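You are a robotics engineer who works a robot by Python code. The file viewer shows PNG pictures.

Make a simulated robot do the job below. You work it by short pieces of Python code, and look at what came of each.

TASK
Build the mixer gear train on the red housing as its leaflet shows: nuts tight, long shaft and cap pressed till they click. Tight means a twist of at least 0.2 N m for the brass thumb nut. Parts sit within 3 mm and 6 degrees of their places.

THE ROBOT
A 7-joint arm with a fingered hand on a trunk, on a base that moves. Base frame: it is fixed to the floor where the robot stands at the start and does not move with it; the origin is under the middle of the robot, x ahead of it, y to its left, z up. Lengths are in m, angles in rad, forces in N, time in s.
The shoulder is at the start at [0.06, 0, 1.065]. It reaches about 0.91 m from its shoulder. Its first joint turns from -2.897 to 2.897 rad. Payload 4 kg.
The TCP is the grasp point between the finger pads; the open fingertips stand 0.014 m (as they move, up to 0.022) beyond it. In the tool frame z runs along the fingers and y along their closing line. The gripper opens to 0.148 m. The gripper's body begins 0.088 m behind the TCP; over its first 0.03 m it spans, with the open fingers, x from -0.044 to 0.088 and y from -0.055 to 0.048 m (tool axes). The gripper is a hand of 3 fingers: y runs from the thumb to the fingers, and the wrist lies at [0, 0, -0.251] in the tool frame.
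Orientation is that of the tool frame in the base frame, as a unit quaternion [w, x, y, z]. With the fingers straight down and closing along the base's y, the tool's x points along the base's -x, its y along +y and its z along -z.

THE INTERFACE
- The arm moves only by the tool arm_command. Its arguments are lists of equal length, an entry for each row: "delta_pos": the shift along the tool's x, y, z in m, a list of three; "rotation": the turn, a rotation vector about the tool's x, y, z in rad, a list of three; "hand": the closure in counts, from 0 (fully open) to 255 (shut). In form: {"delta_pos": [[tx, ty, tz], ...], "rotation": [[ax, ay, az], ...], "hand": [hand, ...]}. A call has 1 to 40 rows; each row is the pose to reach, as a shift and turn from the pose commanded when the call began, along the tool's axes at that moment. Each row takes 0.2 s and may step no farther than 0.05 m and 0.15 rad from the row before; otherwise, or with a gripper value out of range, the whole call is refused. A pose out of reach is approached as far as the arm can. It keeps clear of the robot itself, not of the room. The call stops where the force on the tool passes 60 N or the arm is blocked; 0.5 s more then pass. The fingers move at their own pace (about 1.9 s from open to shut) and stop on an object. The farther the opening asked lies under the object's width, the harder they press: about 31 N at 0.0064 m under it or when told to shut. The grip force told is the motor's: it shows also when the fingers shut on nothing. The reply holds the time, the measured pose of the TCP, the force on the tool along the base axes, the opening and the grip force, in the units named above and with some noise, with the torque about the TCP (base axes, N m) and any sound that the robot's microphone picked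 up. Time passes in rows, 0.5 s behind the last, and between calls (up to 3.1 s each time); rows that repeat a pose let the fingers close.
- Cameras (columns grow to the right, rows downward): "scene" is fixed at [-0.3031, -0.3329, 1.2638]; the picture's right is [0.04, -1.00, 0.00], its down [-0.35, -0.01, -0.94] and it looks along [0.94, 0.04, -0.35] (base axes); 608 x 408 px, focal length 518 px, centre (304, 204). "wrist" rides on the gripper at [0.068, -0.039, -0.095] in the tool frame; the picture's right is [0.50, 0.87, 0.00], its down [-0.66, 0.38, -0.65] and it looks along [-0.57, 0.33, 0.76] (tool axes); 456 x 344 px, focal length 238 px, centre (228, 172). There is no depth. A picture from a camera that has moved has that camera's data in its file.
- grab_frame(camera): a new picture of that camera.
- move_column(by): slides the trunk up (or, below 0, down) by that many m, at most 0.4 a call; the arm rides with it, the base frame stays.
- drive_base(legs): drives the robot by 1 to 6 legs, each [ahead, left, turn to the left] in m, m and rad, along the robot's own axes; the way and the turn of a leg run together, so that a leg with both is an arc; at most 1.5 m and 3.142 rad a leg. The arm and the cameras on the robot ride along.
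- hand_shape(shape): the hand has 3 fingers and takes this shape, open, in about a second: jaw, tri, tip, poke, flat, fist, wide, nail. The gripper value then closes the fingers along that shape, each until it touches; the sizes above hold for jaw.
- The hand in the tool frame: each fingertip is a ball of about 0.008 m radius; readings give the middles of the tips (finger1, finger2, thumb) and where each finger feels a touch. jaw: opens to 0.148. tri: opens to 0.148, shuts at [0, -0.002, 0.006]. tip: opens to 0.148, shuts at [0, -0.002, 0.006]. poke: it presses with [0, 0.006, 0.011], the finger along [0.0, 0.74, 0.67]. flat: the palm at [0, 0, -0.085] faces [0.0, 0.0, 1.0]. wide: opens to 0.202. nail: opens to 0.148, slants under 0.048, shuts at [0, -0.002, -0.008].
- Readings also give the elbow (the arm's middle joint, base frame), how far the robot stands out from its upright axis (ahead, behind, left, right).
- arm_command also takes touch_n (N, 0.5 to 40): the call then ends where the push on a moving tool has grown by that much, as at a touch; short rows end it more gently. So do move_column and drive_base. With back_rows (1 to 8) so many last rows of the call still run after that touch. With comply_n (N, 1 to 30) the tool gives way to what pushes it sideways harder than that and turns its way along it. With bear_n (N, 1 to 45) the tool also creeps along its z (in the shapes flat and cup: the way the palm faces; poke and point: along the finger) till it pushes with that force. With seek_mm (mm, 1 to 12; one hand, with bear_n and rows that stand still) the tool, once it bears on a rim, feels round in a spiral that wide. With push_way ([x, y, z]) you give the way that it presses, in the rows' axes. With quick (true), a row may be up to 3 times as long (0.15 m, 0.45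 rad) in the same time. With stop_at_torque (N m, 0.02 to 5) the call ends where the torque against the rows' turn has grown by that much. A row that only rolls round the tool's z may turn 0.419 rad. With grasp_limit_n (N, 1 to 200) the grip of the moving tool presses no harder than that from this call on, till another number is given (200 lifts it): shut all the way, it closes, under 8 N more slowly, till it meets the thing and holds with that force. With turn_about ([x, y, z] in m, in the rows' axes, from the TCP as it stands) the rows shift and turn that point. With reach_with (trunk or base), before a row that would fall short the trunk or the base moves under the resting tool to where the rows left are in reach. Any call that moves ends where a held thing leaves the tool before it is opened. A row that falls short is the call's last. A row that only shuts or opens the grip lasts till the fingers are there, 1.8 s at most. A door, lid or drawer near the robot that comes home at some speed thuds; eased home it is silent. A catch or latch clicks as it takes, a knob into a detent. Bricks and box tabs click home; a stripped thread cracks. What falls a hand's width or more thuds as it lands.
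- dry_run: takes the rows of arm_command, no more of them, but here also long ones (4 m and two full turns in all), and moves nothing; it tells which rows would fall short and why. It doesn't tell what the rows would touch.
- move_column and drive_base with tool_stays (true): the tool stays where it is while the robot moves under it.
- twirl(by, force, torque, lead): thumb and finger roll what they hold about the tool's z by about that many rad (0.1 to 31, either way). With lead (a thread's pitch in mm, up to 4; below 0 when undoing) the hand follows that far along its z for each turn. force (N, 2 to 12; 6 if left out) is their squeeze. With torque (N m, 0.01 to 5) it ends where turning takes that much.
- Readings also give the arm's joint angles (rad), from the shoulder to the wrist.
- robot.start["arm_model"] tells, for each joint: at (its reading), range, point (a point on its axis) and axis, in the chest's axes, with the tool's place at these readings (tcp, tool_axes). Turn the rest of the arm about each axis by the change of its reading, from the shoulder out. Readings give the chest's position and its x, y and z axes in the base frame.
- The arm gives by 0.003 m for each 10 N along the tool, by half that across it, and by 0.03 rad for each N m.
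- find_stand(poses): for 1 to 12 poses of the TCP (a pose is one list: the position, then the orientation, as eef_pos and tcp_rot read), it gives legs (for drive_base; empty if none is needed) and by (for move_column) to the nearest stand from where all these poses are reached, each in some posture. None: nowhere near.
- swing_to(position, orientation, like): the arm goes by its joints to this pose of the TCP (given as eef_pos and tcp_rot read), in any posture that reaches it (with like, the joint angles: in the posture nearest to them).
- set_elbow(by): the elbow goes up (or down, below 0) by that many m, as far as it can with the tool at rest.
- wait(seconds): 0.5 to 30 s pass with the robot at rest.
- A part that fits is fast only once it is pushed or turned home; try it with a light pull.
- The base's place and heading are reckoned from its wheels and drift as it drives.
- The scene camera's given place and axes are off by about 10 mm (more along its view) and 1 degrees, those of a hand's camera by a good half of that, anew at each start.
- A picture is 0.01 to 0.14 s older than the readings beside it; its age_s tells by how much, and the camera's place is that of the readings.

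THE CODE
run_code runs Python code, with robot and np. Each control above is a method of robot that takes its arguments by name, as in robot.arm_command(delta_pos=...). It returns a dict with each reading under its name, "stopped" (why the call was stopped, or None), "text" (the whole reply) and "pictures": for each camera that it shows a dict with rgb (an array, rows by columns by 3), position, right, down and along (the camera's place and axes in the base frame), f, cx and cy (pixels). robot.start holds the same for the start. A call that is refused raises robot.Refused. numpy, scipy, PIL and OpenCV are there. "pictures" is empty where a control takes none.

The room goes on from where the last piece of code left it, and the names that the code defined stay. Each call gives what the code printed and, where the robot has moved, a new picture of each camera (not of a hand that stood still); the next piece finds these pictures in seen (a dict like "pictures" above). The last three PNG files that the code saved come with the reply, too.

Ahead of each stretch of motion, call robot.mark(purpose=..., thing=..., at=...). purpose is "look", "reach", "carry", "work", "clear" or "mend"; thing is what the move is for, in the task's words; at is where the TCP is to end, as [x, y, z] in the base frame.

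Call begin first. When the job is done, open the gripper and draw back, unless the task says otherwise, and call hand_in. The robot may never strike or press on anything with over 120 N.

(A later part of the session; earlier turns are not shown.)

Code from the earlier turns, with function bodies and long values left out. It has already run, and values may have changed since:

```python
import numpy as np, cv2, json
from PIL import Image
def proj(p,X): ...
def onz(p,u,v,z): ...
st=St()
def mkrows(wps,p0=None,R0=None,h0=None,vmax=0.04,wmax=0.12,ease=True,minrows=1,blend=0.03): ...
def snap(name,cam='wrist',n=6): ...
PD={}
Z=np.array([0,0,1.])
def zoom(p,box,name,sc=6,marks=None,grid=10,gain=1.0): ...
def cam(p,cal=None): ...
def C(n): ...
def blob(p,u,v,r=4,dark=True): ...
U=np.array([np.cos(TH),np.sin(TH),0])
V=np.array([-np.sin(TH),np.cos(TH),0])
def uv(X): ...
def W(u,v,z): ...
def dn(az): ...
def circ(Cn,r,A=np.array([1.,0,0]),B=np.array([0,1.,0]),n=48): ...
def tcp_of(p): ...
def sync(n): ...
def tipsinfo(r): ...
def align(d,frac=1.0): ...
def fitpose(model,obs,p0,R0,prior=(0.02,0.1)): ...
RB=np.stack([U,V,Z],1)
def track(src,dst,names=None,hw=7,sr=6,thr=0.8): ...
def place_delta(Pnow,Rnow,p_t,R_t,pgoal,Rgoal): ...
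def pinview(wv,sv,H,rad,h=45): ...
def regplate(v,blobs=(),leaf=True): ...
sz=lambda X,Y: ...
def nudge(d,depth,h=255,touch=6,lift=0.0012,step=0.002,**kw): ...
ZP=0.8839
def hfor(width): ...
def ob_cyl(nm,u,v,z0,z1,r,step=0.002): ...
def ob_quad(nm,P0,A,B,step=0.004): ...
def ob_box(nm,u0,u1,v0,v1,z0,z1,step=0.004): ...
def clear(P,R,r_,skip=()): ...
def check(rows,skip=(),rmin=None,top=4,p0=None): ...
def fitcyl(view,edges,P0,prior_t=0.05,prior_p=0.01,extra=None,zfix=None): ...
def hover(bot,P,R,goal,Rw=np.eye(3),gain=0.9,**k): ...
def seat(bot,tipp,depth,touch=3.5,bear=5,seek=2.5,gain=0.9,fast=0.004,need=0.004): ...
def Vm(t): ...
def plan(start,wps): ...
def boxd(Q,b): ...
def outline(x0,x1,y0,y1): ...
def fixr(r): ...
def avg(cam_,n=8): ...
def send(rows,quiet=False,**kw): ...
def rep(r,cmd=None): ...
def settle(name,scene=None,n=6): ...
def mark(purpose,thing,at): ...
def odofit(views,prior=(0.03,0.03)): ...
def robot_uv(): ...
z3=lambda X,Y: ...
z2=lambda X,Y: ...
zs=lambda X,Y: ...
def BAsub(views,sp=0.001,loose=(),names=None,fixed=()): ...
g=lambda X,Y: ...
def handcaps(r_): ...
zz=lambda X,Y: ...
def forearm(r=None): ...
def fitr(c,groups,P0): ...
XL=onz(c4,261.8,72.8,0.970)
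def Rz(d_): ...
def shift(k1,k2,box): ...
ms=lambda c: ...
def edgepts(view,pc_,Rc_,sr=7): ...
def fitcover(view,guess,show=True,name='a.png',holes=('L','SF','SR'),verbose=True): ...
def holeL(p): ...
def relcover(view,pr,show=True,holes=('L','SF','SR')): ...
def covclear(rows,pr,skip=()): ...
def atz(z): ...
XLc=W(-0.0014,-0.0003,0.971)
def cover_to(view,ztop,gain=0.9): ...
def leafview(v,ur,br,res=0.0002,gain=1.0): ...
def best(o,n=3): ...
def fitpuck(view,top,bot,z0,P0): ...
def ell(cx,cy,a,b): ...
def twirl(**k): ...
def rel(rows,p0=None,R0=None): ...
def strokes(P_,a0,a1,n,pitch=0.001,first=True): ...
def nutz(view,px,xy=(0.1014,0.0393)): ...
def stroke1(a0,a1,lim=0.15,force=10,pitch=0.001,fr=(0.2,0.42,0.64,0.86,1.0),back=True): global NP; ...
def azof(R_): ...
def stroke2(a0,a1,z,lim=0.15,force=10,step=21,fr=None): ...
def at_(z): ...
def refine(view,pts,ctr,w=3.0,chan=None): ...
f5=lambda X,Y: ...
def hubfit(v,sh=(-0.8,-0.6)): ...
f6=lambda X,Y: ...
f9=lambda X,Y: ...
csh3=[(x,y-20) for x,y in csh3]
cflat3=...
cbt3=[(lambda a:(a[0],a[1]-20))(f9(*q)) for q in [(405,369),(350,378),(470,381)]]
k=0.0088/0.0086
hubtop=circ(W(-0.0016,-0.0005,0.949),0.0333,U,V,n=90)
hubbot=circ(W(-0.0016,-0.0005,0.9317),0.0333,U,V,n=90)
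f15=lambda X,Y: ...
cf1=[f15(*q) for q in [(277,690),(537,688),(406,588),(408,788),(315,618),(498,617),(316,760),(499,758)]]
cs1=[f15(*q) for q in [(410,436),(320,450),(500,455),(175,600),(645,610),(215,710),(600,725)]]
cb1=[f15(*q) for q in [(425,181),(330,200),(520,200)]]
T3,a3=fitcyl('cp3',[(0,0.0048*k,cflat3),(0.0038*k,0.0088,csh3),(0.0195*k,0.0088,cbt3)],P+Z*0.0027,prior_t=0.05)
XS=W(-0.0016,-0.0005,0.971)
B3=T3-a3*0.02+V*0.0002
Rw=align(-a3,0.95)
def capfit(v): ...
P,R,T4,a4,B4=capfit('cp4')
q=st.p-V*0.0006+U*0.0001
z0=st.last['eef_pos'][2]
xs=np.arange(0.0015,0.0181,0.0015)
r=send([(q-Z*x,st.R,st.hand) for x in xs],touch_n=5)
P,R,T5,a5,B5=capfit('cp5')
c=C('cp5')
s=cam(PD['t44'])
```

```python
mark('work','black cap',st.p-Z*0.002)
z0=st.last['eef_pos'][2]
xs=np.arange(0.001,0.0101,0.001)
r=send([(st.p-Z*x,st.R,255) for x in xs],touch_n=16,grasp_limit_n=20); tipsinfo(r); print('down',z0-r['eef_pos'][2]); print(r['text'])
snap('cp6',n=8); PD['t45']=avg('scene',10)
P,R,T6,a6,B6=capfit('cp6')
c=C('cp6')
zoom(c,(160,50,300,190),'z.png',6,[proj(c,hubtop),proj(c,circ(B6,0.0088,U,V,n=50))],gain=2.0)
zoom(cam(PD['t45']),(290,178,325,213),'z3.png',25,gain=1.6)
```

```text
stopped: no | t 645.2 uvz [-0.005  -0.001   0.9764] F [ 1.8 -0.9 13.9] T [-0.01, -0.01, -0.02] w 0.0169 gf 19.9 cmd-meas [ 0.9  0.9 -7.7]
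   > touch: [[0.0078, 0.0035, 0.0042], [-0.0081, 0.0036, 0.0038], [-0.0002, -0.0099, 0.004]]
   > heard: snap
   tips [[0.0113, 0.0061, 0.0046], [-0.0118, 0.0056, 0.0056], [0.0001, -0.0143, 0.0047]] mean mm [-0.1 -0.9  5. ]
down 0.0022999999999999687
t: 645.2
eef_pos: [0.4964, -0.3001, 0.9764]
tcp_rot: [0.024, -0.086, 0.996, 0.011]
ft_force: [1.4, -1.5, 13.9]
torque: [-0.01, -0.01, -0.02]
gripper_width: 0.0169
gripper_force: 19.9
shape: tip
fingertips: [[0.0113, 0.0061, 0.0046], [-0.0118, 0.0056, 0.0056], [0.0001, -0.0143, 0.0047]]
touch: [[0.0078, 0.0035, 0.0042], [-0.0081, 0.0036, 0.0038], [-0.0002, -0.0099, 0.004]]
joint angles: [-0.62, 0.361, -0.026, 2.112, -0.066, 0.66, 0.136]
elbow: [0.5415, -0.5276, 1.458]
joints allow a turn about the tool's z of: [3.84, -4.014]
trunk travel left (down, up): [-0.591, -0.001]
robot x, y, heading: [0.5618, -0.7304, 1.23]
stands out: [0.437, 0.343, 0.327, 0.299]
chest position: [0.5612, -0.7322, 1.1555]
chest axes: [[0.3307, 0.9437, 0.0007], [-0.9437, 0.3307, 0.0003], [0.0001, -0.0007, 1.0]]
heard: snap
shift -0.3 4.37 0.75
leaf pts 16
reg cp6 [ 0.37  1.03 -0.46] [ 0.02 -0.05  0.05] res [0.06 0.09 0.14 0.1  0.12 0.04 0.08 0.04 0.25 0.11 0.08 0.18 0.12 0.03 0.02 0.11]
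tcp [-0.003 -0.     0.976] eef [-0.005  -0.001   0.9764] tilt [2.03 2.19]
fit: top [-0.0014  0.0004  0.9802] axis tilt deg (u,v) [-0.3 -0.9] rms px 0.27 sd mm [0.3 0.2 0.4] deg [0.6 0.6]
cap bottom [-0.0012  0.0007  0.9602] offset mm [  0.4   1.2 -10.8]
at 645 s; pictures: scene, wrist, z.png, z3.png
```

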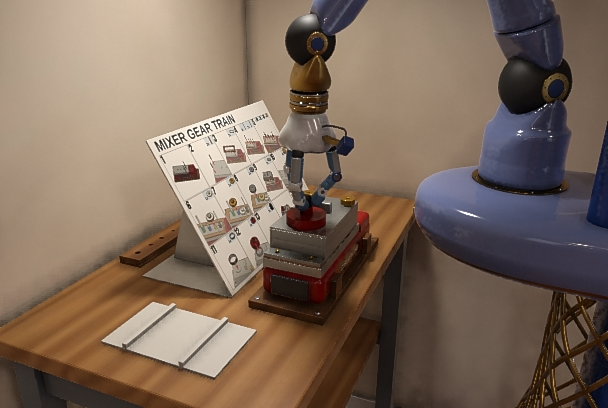

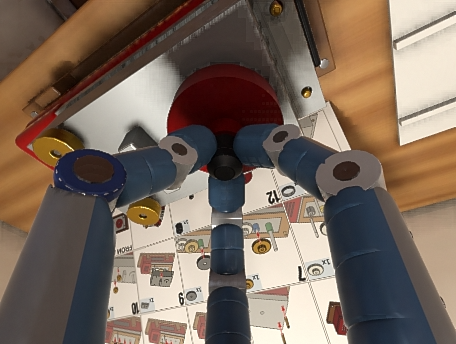

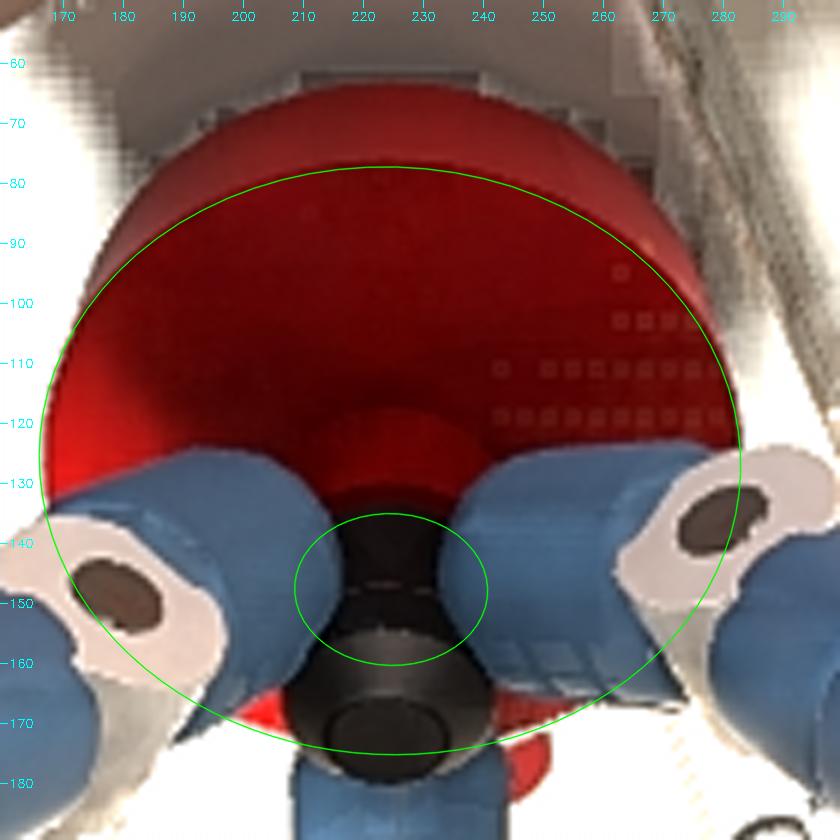

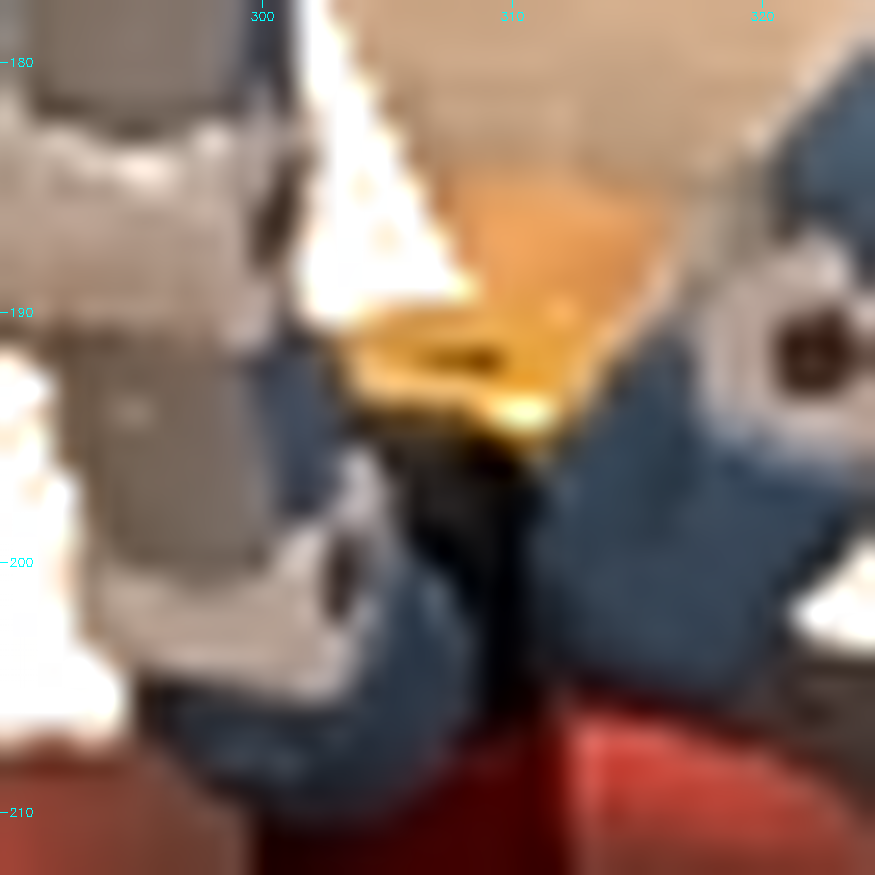

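```python
mark('work','black cap',st.p+Z*0.012)
r=send([(st.p+Z*x,st.R,255) for x in (0.004,0.008,0.009)]); f0=r['ft_force'][2]; z0=r['eef_pos'][2]
r=send([(st.p+Z*x,st.R,255) for x in (0.001,0.002,0.003,0.004,0.005,0.005,0.005)],touch_n=4.5); tipsinfo(r); print('up',r['eef_pos'][2]-z0); print(r['stopped'], r.get('mean force'), r.get('heard'))
snap('cp7',n=8); PD['t46']=avg('scene',10)
P,R,T7,a7,B7=capfit('cp7')
zoom(cam(PD['t46']),(290,178,325,213),'z3.png',25,gain=1.6)
```

```text
stopped: no | t 646.1 uvz [-0.0047 -0.0008  0.9784] F [ 1.3  1.4 -1.1] T [0.0, -0.05, 0.03] w 0.016 gf 19.8 cmd-meas [ 0.7  0.7 -0.7]
   > touch: [[0.0074, 0.0033, 0.006], [-0.0089, 0.0048, 0.0048], [-0.0005, -0.0098, 0.005]]
stopped: stopped in row 4: the force on the tool changed by as much as was asked; the commanded pos | t 647.3 uvz [-0.0056 -0.0014  0.979 ] F [ 1.2 -0.8  1.1] T [-0.02, 0.0, -0.03] w 0.0161 gf 20.0 cmd-meas [1.6 1.2 3.7]
   > touch: [[0.0071, 0.0035, 0.004], [-0.0082, 0.0032, 0.0048], [0.0005, -0.0103, 0.0051]]
   > heard: pop
   tips [[0.0113, 0.0057, 0.0056], [-0.0118, 0.0056, 0.0056], [0.0001, -0.0143, 0.0047]] mean mm [-0.1 -1.   5.3]
up 0.0005999999999999339
stopped in row 4: the force on the tool changed by as much as was asked; the commanded pose now lies on the row's line, as far along as the tool got None pop
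shift -0.21 2.03 0.82
leaf pts 16
reg cp7 [0.04 1.29 0.71] [ 0.02  0.01 -0.03] res [0.07 0.14 0.12 0.06 0.15 0.04 0.04 0.13 0.23 0.08 0.05 0.1  0.1  0.06 0.07 0.12]
tcp [-0.0031 -0.      0.9785] eef [-0.0056 -0.0014  0.979 ] tilt [2.1  2.09]
fit: top [-0.0019 -0.0002  0.9819] axis tilt deg (u,v) [-0.1 -0.4] rms px 0.27 sd mm [0.3 0.2 0.4] deg [0.6 0.6]
cap bottom [-0.0018 -0.0001  0.9619] offset mm [-0.2  0.4 -9.1]
at 647 s; pictures: scene, wrist, z3.png
```

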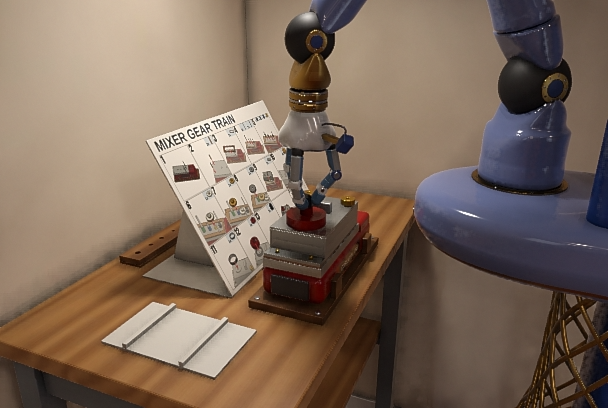

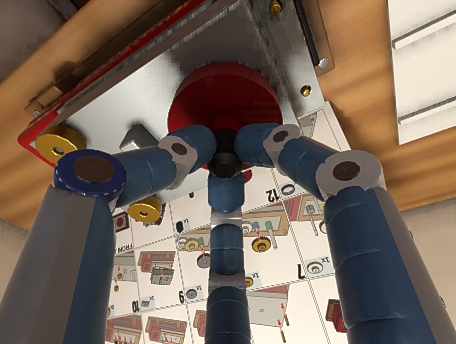

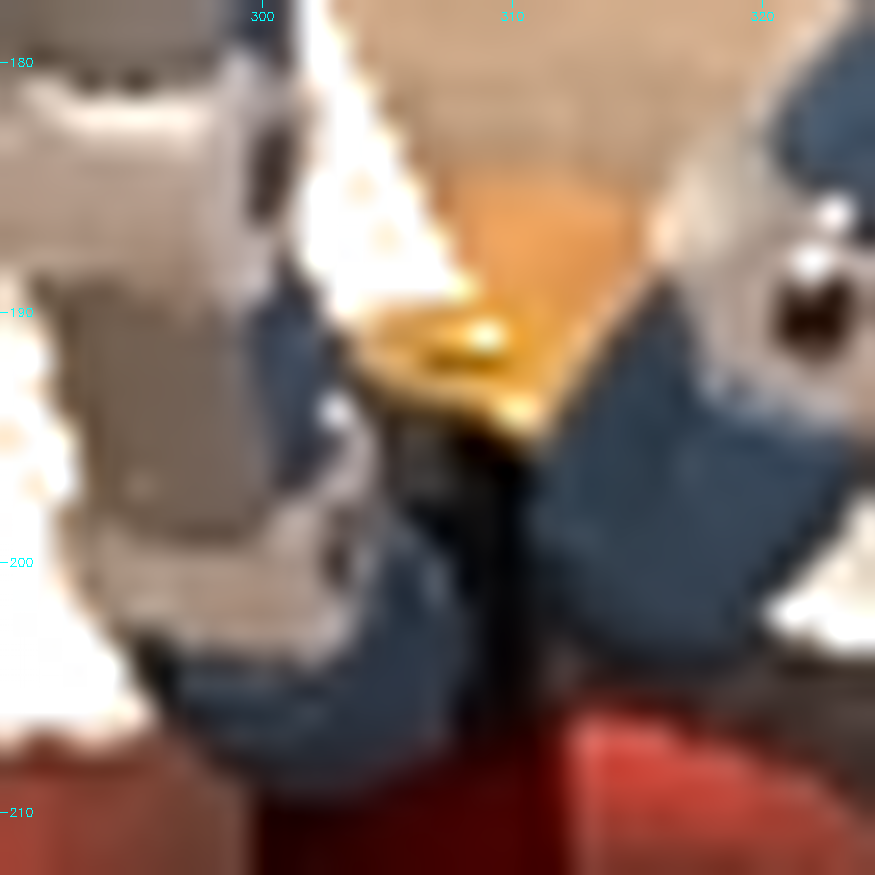

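```python
print('ZP',ZP, uv(XL) if np.ndim(XL)==1 else XL)
for v in ['pre_L','pre_L2','in_L']:
    print(v,uv(PD[v]['eef']))
ims=[]
for v in ['s20','s21','s22','t40']:
    s=cam(PD[v]); ims.append(zoom(s,(280,130,335,270),None,6,[proj(s,np.array([np.r_[XLc[:2],z] for z in (0.971,ZP)]))+[8,0]],gain=1.3))
Image.fromarray(np.hstack(ims)).save('z.png')
ims=[zoom(cam(PD[v]),(292,185,322,215),None,14,gain=1.6) for v in ('t44','t45','t46')]
Image.fromarray(np.hstack(ims)).save('z2.png')
```

```text
ZP 0.8839 [-0.0014 -0.0005  0.97  ]
pre_L [-0.0029 -0.0015  0.9923]
pre_L2 [ 0.0009 -0.0043  0.9796]
in_L [-0.0005 -0.0031  0.9614]
at 647 s; pictures: z.png, z2.png
```

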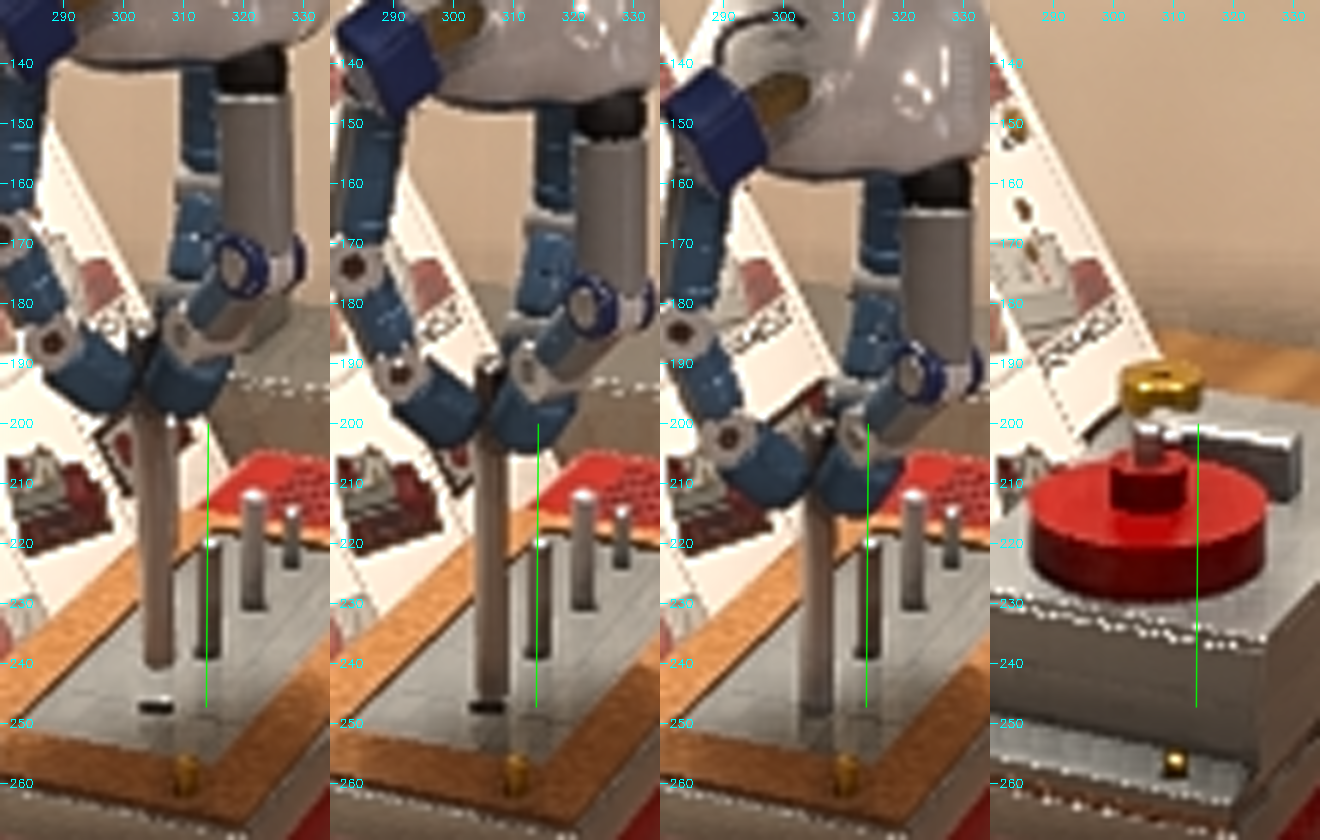

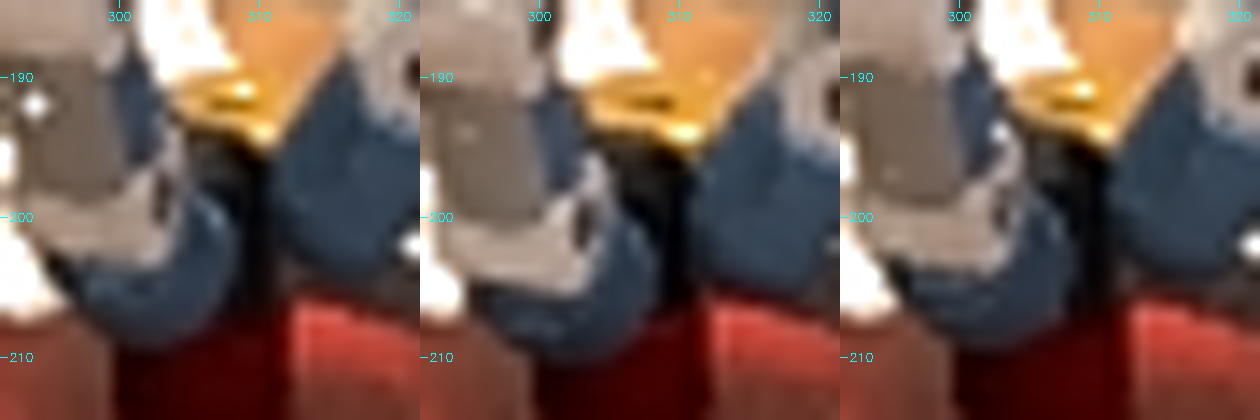

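```python
mark('mend','black cap',st.p+Z*0.012)
z0=st.last['eef_pos'][2]
r=send([(st.p+Z*x,st.R,255) for x in (0.002,0.005,0.008,0.0105,0.012,0.012,0.012)],touch_n=4); tipsinfo(r); print('up',r['eef_pos'][2]-z0); print(r['stopped'], r.get('mean force'), r.get('heard'))
snap('cp8',n=8); PD['t47']=avg('scene',10)
P,R,T8,a8,B8=capfit('cp8')
ims=[zoom(cam(PD[v]),(292,182,322,215),None,14,gain=1.6) for v in ('t42','t43','t47')]
Image.fromarray(np.hstack(ims)).save('z2.png')
ims=[zoom(C(v),(200,95,250,155),None,9,gain=2.5) for v in ('cp3','cp4','cp8')]
Image.fromarray(np.hstack(ims)).save('z.png')
```

```text
stopped: no | t 648.9 uvz [-0.004  -0.0015  0.9906] F [-0.2  0.6 -0.1] T [0.0, 0.03, 0.0] w 0.0161 gf 19.9 cmd-meas [-1.6  0.2  0.4]
   > mean force: [-0.29, 0.36, -0.22]
   > touch: [[0.0079, 0.0023, 0.0036], [-0.0083, 0.0028, 0.0046], [0.0006, -0.0098, 0.0047]]
   tips [[0.0118, 0.0064, 0.0049], [-0.0118, 0.0056, 0.0056], [0.0001, -0.0143, 0.0047]] mean mm [ 0.  -0.8  5.1]
up 0.011600000000000055
None [-0.29, 0.36, -0.22] None
shift 0.08 2.05 0.83
leaf pts 15
reg cp8 [0.27 0.17 0.07] [0.06 0.02 0.  ] res [0.04 0.12 0.05 0.11 0.07 0.07 0.03 0.24 0.02 0.03 0.06 0.07 0.1  0.04 0.12]
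tcp [-0.0031 -0.0002  0.991 ] eef [-0.004  -0.0015  0.9906] tilt [2.06 2.08]
fit: top [-0.0019 -0.0004  0.9944] axis tilt deg (u,v) [-0.1 -0.4] rms px 0.27 sd mm [0.3 0.2 0.4] deg [0.6 0.6]
cap bottom [-0.0019 -0.0002  0.9744] offset mm [-0.3  0.3  3.4]
at 649 s; pictures: scene, wrist, z2.png, z.png
```

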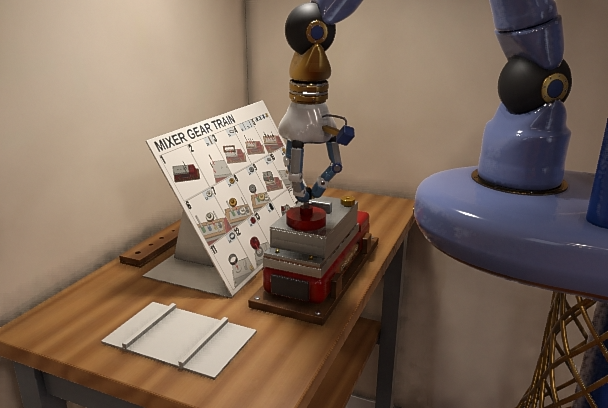

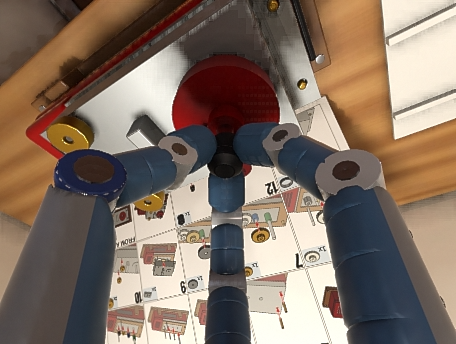

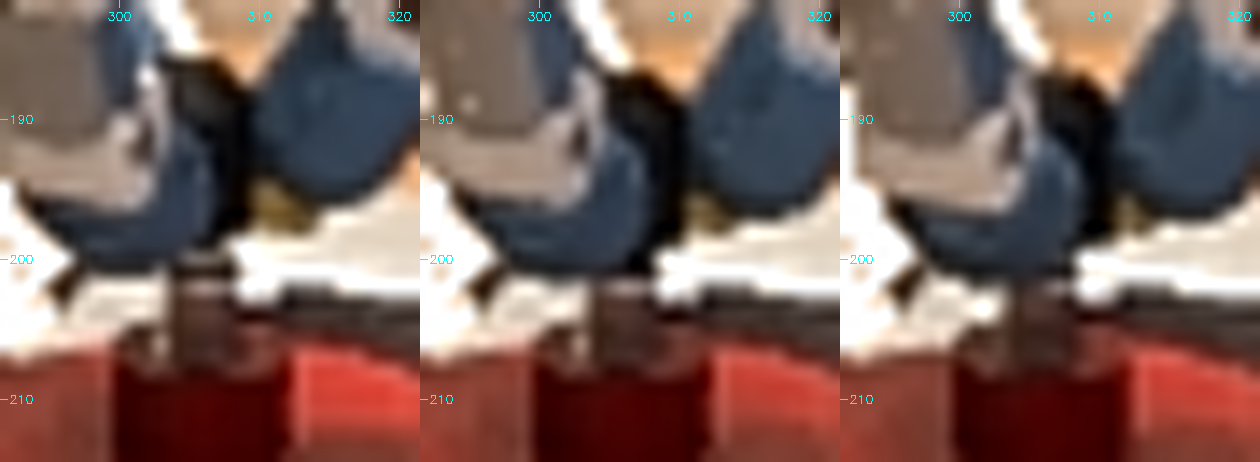

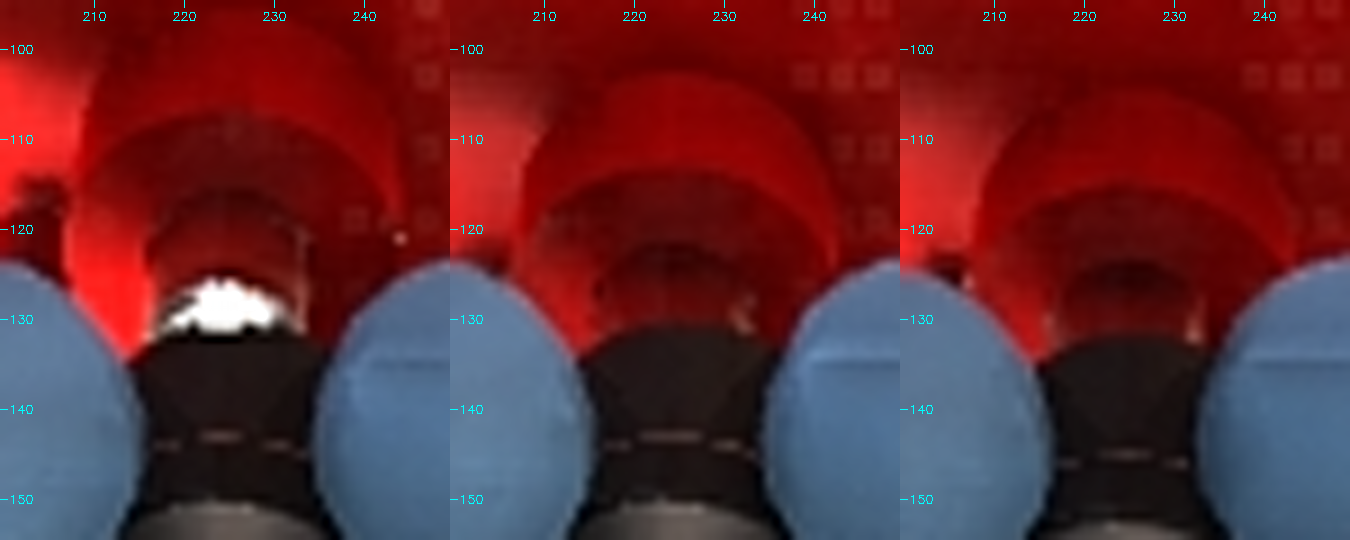

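```python
PD['t48']=avg('scene',30)
for v in ('t43','t48'):
    print(v); print(PD[v]['rgb'][197:208,302:311].astype(float).mean(2).round(0).astype(int))
ims=[zoom(cam(PD[v]),(298,194,314,210),None,36,gain=2.5) for v in ('t43','t48')]
Image.fromarray(np.hstack(ims)).save('z2.png')
st.last=fixr(robot.wait(seconds=1.5)); print(st.last['text'][:260])
```

```text
t43
[[ 43  41  39  39  41  42  21   6   7]
 [ 40  36  38  39  41  36  11   1  14]
 [ 34  37  37  39  42  26  10  41  69]
 [ 30  33  36  37  28   1  39 156 210]
 [ 28  34  29  24  21  14  28 130 174]
 [ 92 100  50  63  90  82  80 252 209]
 [146 119  44  38  43  39  27  89  76]
 [133  99  36  37  38  35  26  12   8]
 [ 42  59  29  25  34  31  29  37  45]
 [ 39  87  31  27  29  27  26  30  45]
 [ 44  65  30  30  31  34  29  36  45]]
t48
[[ 44  49  39  39  37  37  39  18   3]
 [ 30  37  37  35  36  37  36   5   0]
 [ 41  36  34  34  35  36  22  47  65]
 [ 29  29  30  32  33  38  51 169 215]
 [ 21  25  25  28  23  21  30 133 154]
 [ 67  66  30  32  47  76  79 252 220]
 [155 106  40  40  40  37  26  88  97]
 [155  84  31  37  37  32  23  10  17]
 [ 49  42  27  24  24  26  26  40  49]
 [ 34  43  25  26  27  26  23  38  50]
 [ 45  43  29  28  29  33  27  38  48]]
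t: 650.4
eef_pos: [0.4971, -0.3009, 0.9905]
tcp_rot: [0.023, -0.085, 0.996, 0.008]
ft_force: [-0.2, 0.0, -0.5]
mean force: [0.04, 0.0, 0.03]
torque: [0.0, -0.02, 0.0]
gripper_width: 0.0158
gripper_force: 20.4
shape: tip
fingertips: [[0.0111, 0.0059, 0.0057], [
at 650 s; pictures: scene, wrist, z2.png
```

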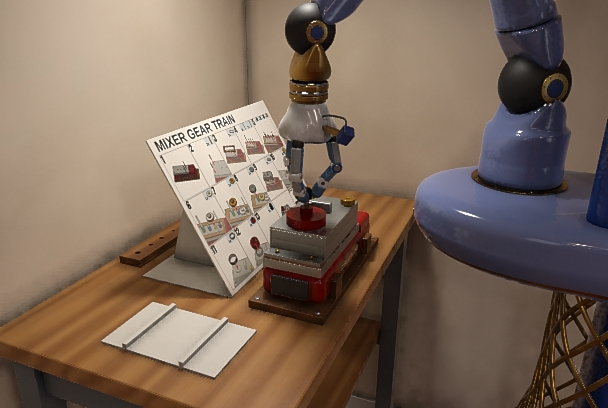

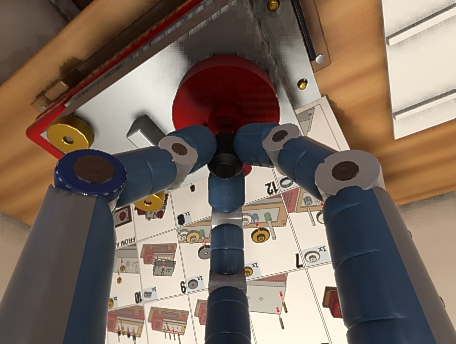

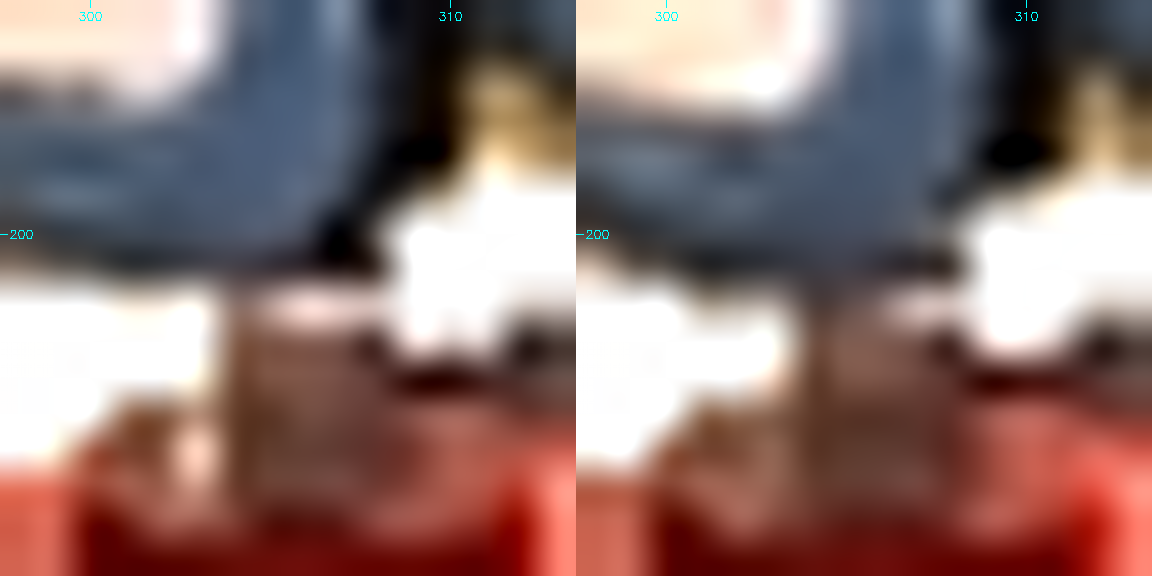

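```python
q=st.p+U*0.0002-V*0.0002
z0=st.last['eef_pos'][2]
mark('work','black cap',q-Z*0.014)
xs=np.r_[0.0015,0.003,0.0045,0.0065,0.0085,0.0105,0.012,0.0135,0.015,0.0165,0.018]
r=send([(q-Z*x,st.R,255) for x in xs],touch_n=5); tipsinfo(r); dz=z0-r['eef_pos'][2]; print('down',dz)
if dz>0.0095:
    z1=r['eef_pos'][2]; pseat=st.p.copy()
    r=send([(st.p-Z*x,st.R,255) for x in (0.0015,0.003,0.0045,0.006,0.0075,0.009,0.010,0.010)],touch_n=18); tipsinfo(r); print('down',z1-r['eef_pos'][2], r['stopped'], r.get('heard'))
snap('cp9',n=8); PD['t49']=avg('scene',10)
P,R,T9,a9,B9=capfit('cp9')
ims=[zoom(cam(PD[v]),(292,185,322,215),None,14,gain=1.6) for v in ('t45','t49')]
Image.fromarray(np.hstack(ims)).save('z2.png')
```

```text
stopped: stopped in row 11: the force on the tool changed by as much as was asked; the commanded po | t 653.0 uvz [-0.005  -0.0006  0.9777] F [ 0.9 -0.1  0. ] T [-0.02, 0.01, 0.0] w 0.0158 gf 19.7 cmd-meas [-0.4 -0.9 -4.7]
   > touch: [[0.0079, 0.0025, 0.0038], [-0.0082, 0.0031, 0.0052], [0.0008, -0.0094, 0.0036]]
   tips [[0.0111, 0.0059, 0.0057], [-0.0118, 0.0056, 0.0056], [0.0001, -0.0143, 0.0047]] mean mm [-0.2 -0.9  5.3]
down 0.012800000000000034
stopped: no | t 655.1 uvz [-0.0045 -0.0011  0.9746] F [ 1.4 -0.3 17.8] T [-0.03, -0.11, 0.0] w 0.0165 gf 19.4 cmd-meas [-0.5  0.5 -6.9]
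   > touch: [[0.0072, 0.0032, 0.0041], [-0.0079, 0.0032, 0.0035], [-0.0013, -0.0105, 0.0036]]
   > heard: snap
   tips [[0.0099, 0.0047, 0.0039], [-0.0118, 0.0056, 0.0056], [0.0, -0.0144, 0.0042]] mean mm [-0.6 -1.4  4.6]
down 0.0030999999999999917 None snap
shift -1 6 edge
leaf pts 16
reg cp9 [-0.34  0.99  0.12] [-0.03 -0.04  0.01] res [0.04 0.06 0.12 0.08 0.09 0.07 0.06 0.03 0.18 0.16 0.04 0.09 0.08 0.07 0.07 0.13]
tcp [-0.003  -0.0001  0.9744] eef [-0.0045 -0.0011  0.9746] tilt [1.99 2.26]
fit: top [-0.0008  0.0006  0.9792] axis tilt deg (u,v) [-0.6 -1.2] rms px 0.27 sd mm [0.3 0.2 0.4] deg [0.6 0.6]
cap bottom [-0.0006  0.001   0.9592] offset mm [  1.    1.5 -11.8]
at 655 s; pictures: scene, wrist, z2.png
```

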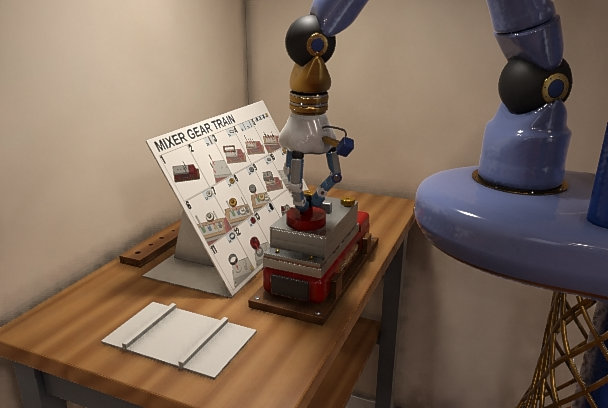

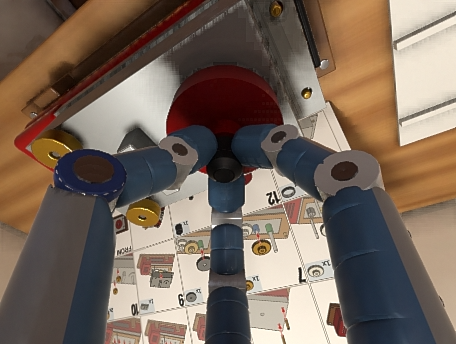

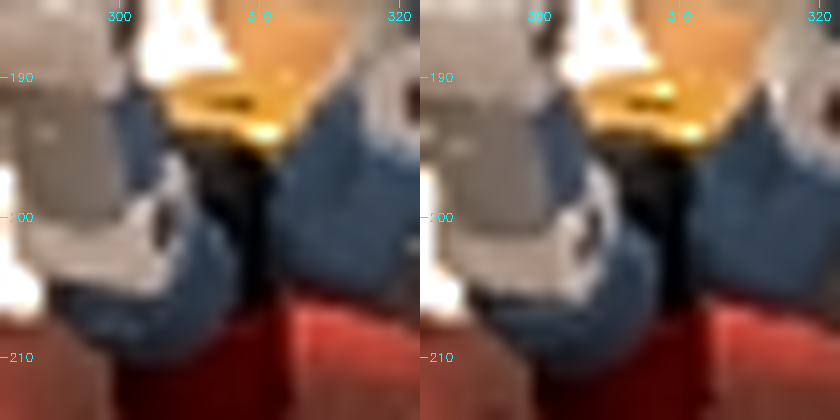

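```python
mark('work','black cap',st.p+Z*0.011)
r=send([(st.p+Z*x,st.R,255) for x in (0.003,0.006,0.008,0.008,0.008,0.008)]); f1=r['mean force'][2]; print(f1,r.get('heard'))
kk=max((17.8-f1)/8.0,1.6); need=min(max((f1+2.0)/kk,0),3.5)*1e-3; print('stiffness',kk,'need',need)
r=send([(st.p+Z*need*x,st.R,255) for x in (0.6,1,1,1,1,1)]); tipsinfo(r); print(r['mean force'],r.get('heard'))
snap('cp10',n=8); PD['t50']=avg('scene',10)
ims=[zoom(cam(PD[v]),(292,185,322,215),None,14,gain=1.6) for v in ('t49','t50')]
Image.fromarray(np.hstack(ims)).save('z2.png')
```

```text
stopped: no | t 656.5 uvz [-0.0045 -0.0002  0.9771] F [-2.3 -1.1 -1.1] T [0.0, -0.02, 0.01] w 0.0167 gf 20.0 cmd-meas [-0.5 -0.4 -1.4]
   > mean force: [-1.54, -0.55, -1.63]
   > touch: [[0.0072, 0.0027, 0.0039], [-0.0079, 0.0029, 0.0033], [-0.0005, -0.0111, 0.0041]]
-1.63 None
stiffness 2.42875 need 0.00015234173957797225
stopped: no | t 657.8 uvz [-0.0045 -0.0006  0.9771] F [-0.9  1.  -2.3] T [0.03, -0.05, 0.04] w 0.0166 gf 20.4 cmd-meas [-0.5  0.  -1.2]
   > mean force: [-0.68, 1.61, -2.69]
   > touch: [[0.0068, 0.0036, 0.0042], [-0.0081, 0.0032, 0.0034], [-0.0003, -0.0096, 0.0038]]
   tips [[0.0113, 0.006, 0.005], [-0.0118, 0.0056, 0.0056], [0.0004, -0.0136, 0.0038]] mean mm [-0.  -0.7  4.8]
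[-0.68, 1.61, -2.69] None
at 658 s; pictures: scene, wrist, z2.png
```

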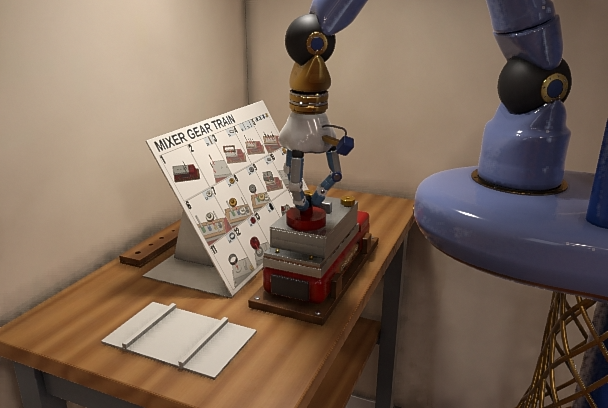

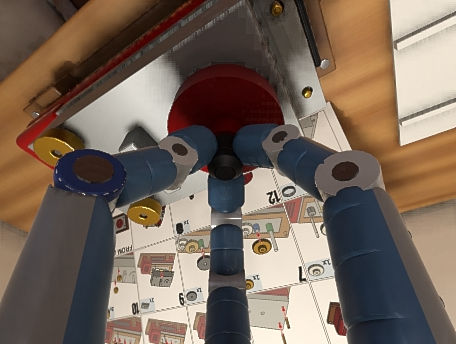

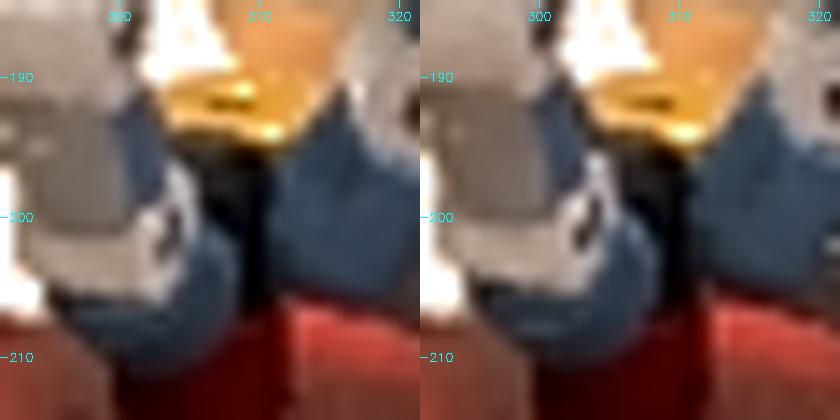

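```python
ob_cyl('cap',-0.0016,-0.0005,0.961,0.981,0.0088)
pe=W(-0.02,-0.07,1.085)
mark('clear','black cap',pe)
hR=int(round(255*(1-(0.027-0.008)/0.074)))
r=send([(st.p-Z*0.0008,st.R,hR)]); tipsinfo(r); print(r.get('heard'))
assert r['gripper_width']>0.028
sync('cp10')
p0=st.p.copy()
ra=[(p0+Z*0.008,st.R,hR),(p0+Z*0.024,st.R,hR-10)]
rows=ra+mkrows([(p0+Z*0.05-V*0.008,st.R,130),(pe,dn(60),0)],p0=ra[-1][0],h0=hR-10,vmax=0.028)
check(rows,top=5); d=robot.dry_run(**rel(rows)); print(d['text'])
assert 'every row' in d['text']
r=send(rows); tipsinfo(r); print(r.get('heard'))
settle('fin1','t51',n=10)
zoom(cam(PD['t51']),(240,175,390,330),'z3.png',6,gain=1.3)
zoom(C('fin1'),(60,40,400,260),'z.png',3,gain=1.3)
```

```text
stopped: no | t 659.3 uvz [-0.0046 -0.0007  0.9768] F [ 0.3 -0.2  0.1] T [-0.01, -0.01, -0.02] w 0.0375 gf 0.1 cmd-meas [-0.4  0.  -1.7]
   tips [[0.0231, 0.0142, 0.0049], [-0.0229, 0.0132, 0.0065], [-0.0009, -0.0268, 0.0064]] mean mm [-0.2  0.2  5.9]
None
  clear mm: [('cap', np.float64(9.7), 'thtip', 0), ('shL', np.float64(15.8), 'thtip', 0), ('hubboss', np.float64(16.3), 'thtip', 0), ('hubpin', np.float64(17.8), 'thtip', 0), ('hub', np.float64(19.9), 'f1tip', 0)]
every row is in reach
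fingertips at the last pose, as now bent (base frame): [[0.431, -0.35, 1.081], [0.477, -0.343, 1.08], [0.461, -0.385, 1.08]]
stopped: no | t 661.3 uvz [-0.0214 -0.0693  1.088 ] F [-0.   0.3 -0.1] T [0.03, 0.01, 0.02] w 0.1025 gf 0.1 cmd-meas [ 1.4 -0.7 -3. ]
   tips [[0.0512, 0.0303, 0.0075], [-0.0518, 0.0301, 0.0069], [-0.0005, -0.0597, 0.0061]] mean mm [-0.4  0.2  6.8]
None
at 662 s; pictures: scene, wrist, z3.png, z.png
```

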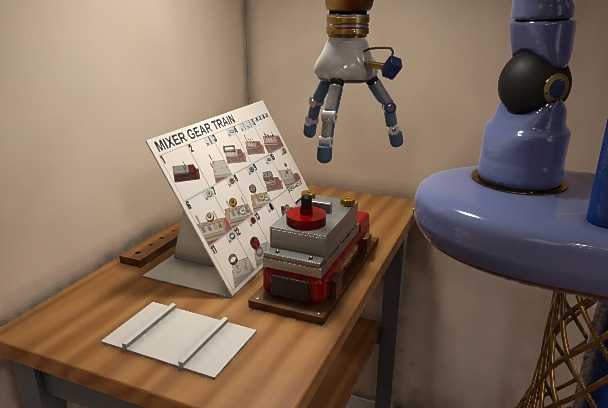

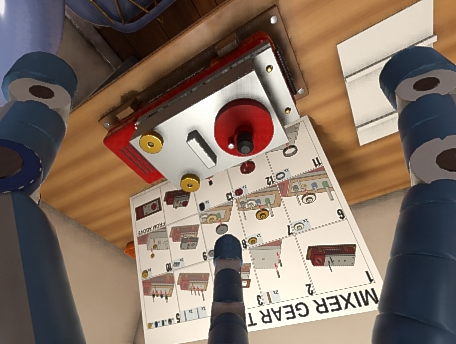

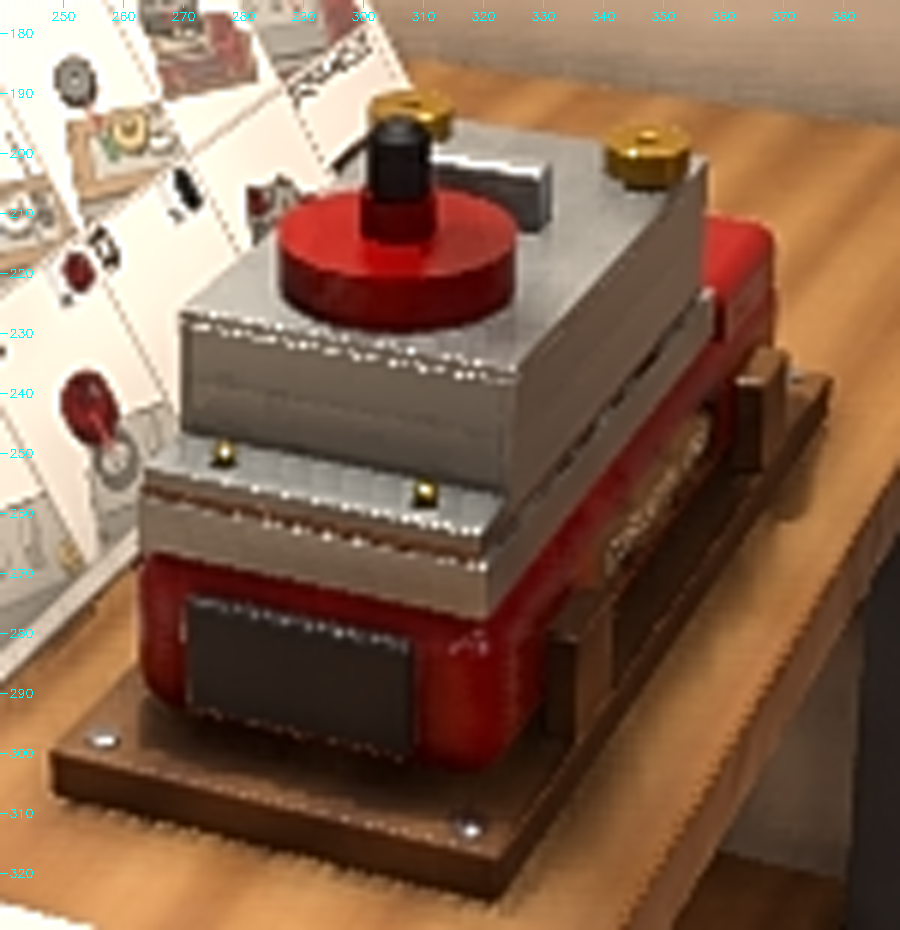

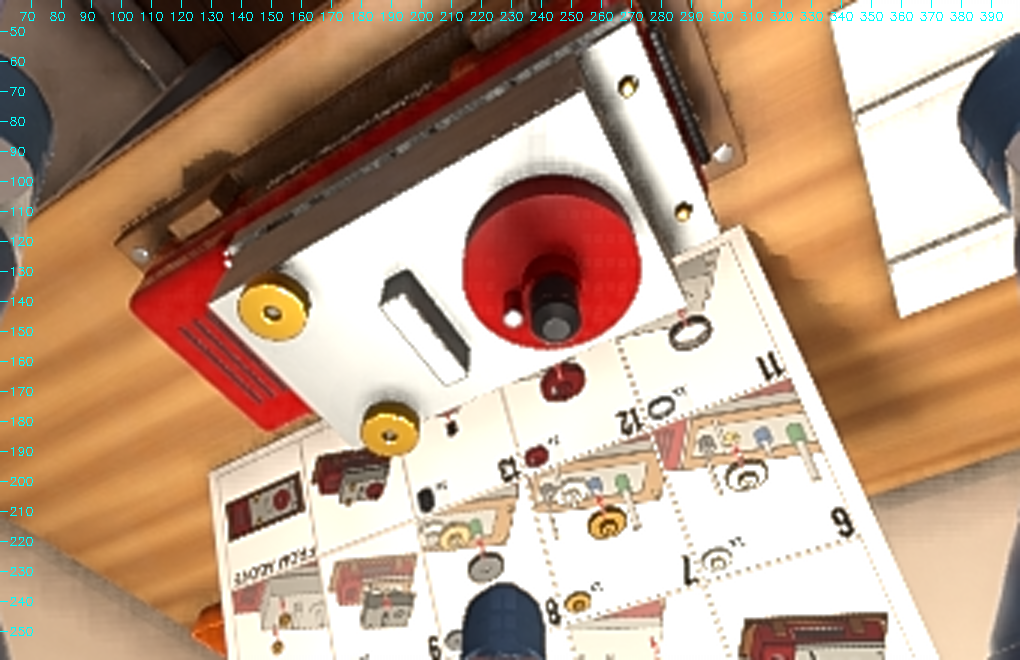

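```python
try: regplate('fin1')
except Exception as e: print('ERR',e)
c=C('fin1'); s=cam(PD['t51'])
print('pin blob',blob(PD['fin1'],230.5,145.3,3))
pin=onz(c,230.6,145.4,0.9615); capt=onz(c,245.0,148.7,0.9805); print('pin',uv(pin),'cap top',uv(capt),'pin az',np.degrees(np.arctan2(uv(pin)[1]+0.0005,uv(pin)[0]+0.0016)))
a=zoom(c,(205,90,285,165),None,9,[proj(c,hubtop),proj(c,circ(W(-0.0016,-0.0005,0.9805),0.0049,U,V,n=40)),proj(c,W(0.0152,-0.0005,0.9615)).ravel()],gain=1.5)
b=zoom(s,(292,188,322,218),None,22,gain=2.2)
H_=max(a.shape[0],b.shape[0]);pad=lambda im:np.pad(im,((0,H_-im.shape[0]),(0,0),(0,0)))
Image.fromarray(np.hstack([pad(a),pad(b)])).save('z.png')
Image.fromarray(np.vstack([PD['s0']['rgb'],PD['t51']['rgb']]).clip(0,255).astype(np.uint8)).resize((912,1224)).save('z2.png')
for nm,bx in [('leaflet',(150,108,265,175)),('tray',(95,330,150,365)),('rack',(116,245,150,270)),('base',(245,295,330,326))]:
    print(nm,shift('s0','t51',bx))
print(PD['t51']['rgb'][202:213,304:309].astype(float).mean(1).round(0).astype(int).tolist())
print(PD['t40']['rgb'][202:213,304:309].astype(float).mean(1).round(0).astype(int).tolist())
print(st.last['gripper_width'])
```

```text
leaf pts 26
reg fin1 [ 0.44  0.77 -0.3 ] [-0.05  0.01  0.02] res [0.04 0.02 0.14 0.08 0.03 0.08 0.13 0.04 0.11 0.06 0.06 0.09 0.09 0.13 0.02 0.03 0.15 0.11 0.01 0.04 0.12 0.05 0.15 0.12 0.08 0.04]
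pin blob (np.float64(230.8894294685034), np.float64(141.00534608095492))
pin [ 0.0148 -0.0003  0.9615] cap top [-0.0022 -0.0012  0.9805] pin az 0.7845989779339504
leaflet (0.02, 0.03, 0.46)
tray (0.04, -0.18, 0.19)
rack (-0.07, 0.02, 0.93)
base (-0.05, 0.07, 0.89)
[[21, 15, 14], [21, 15, 14], [20, 14, 13], [19, 13, 12], [20, 12, 11], [23, 10, 9], [27, 1, 1], [48, 6, 6], [53, 4, 3], [53, 2, 1], [53, 2, 2]]
[[96, 78, 73], [68, 40, 35], [77, 42, 36], [73, 33, 28], [72, 25, 19], [92, 27, 22], [121, 40, 37], [77, 2, 1], [60, 0, 0], [56, 2, 1], [54, 2, 1]]
0.1453
at 662 s; pictures: z.png, z2.png
```

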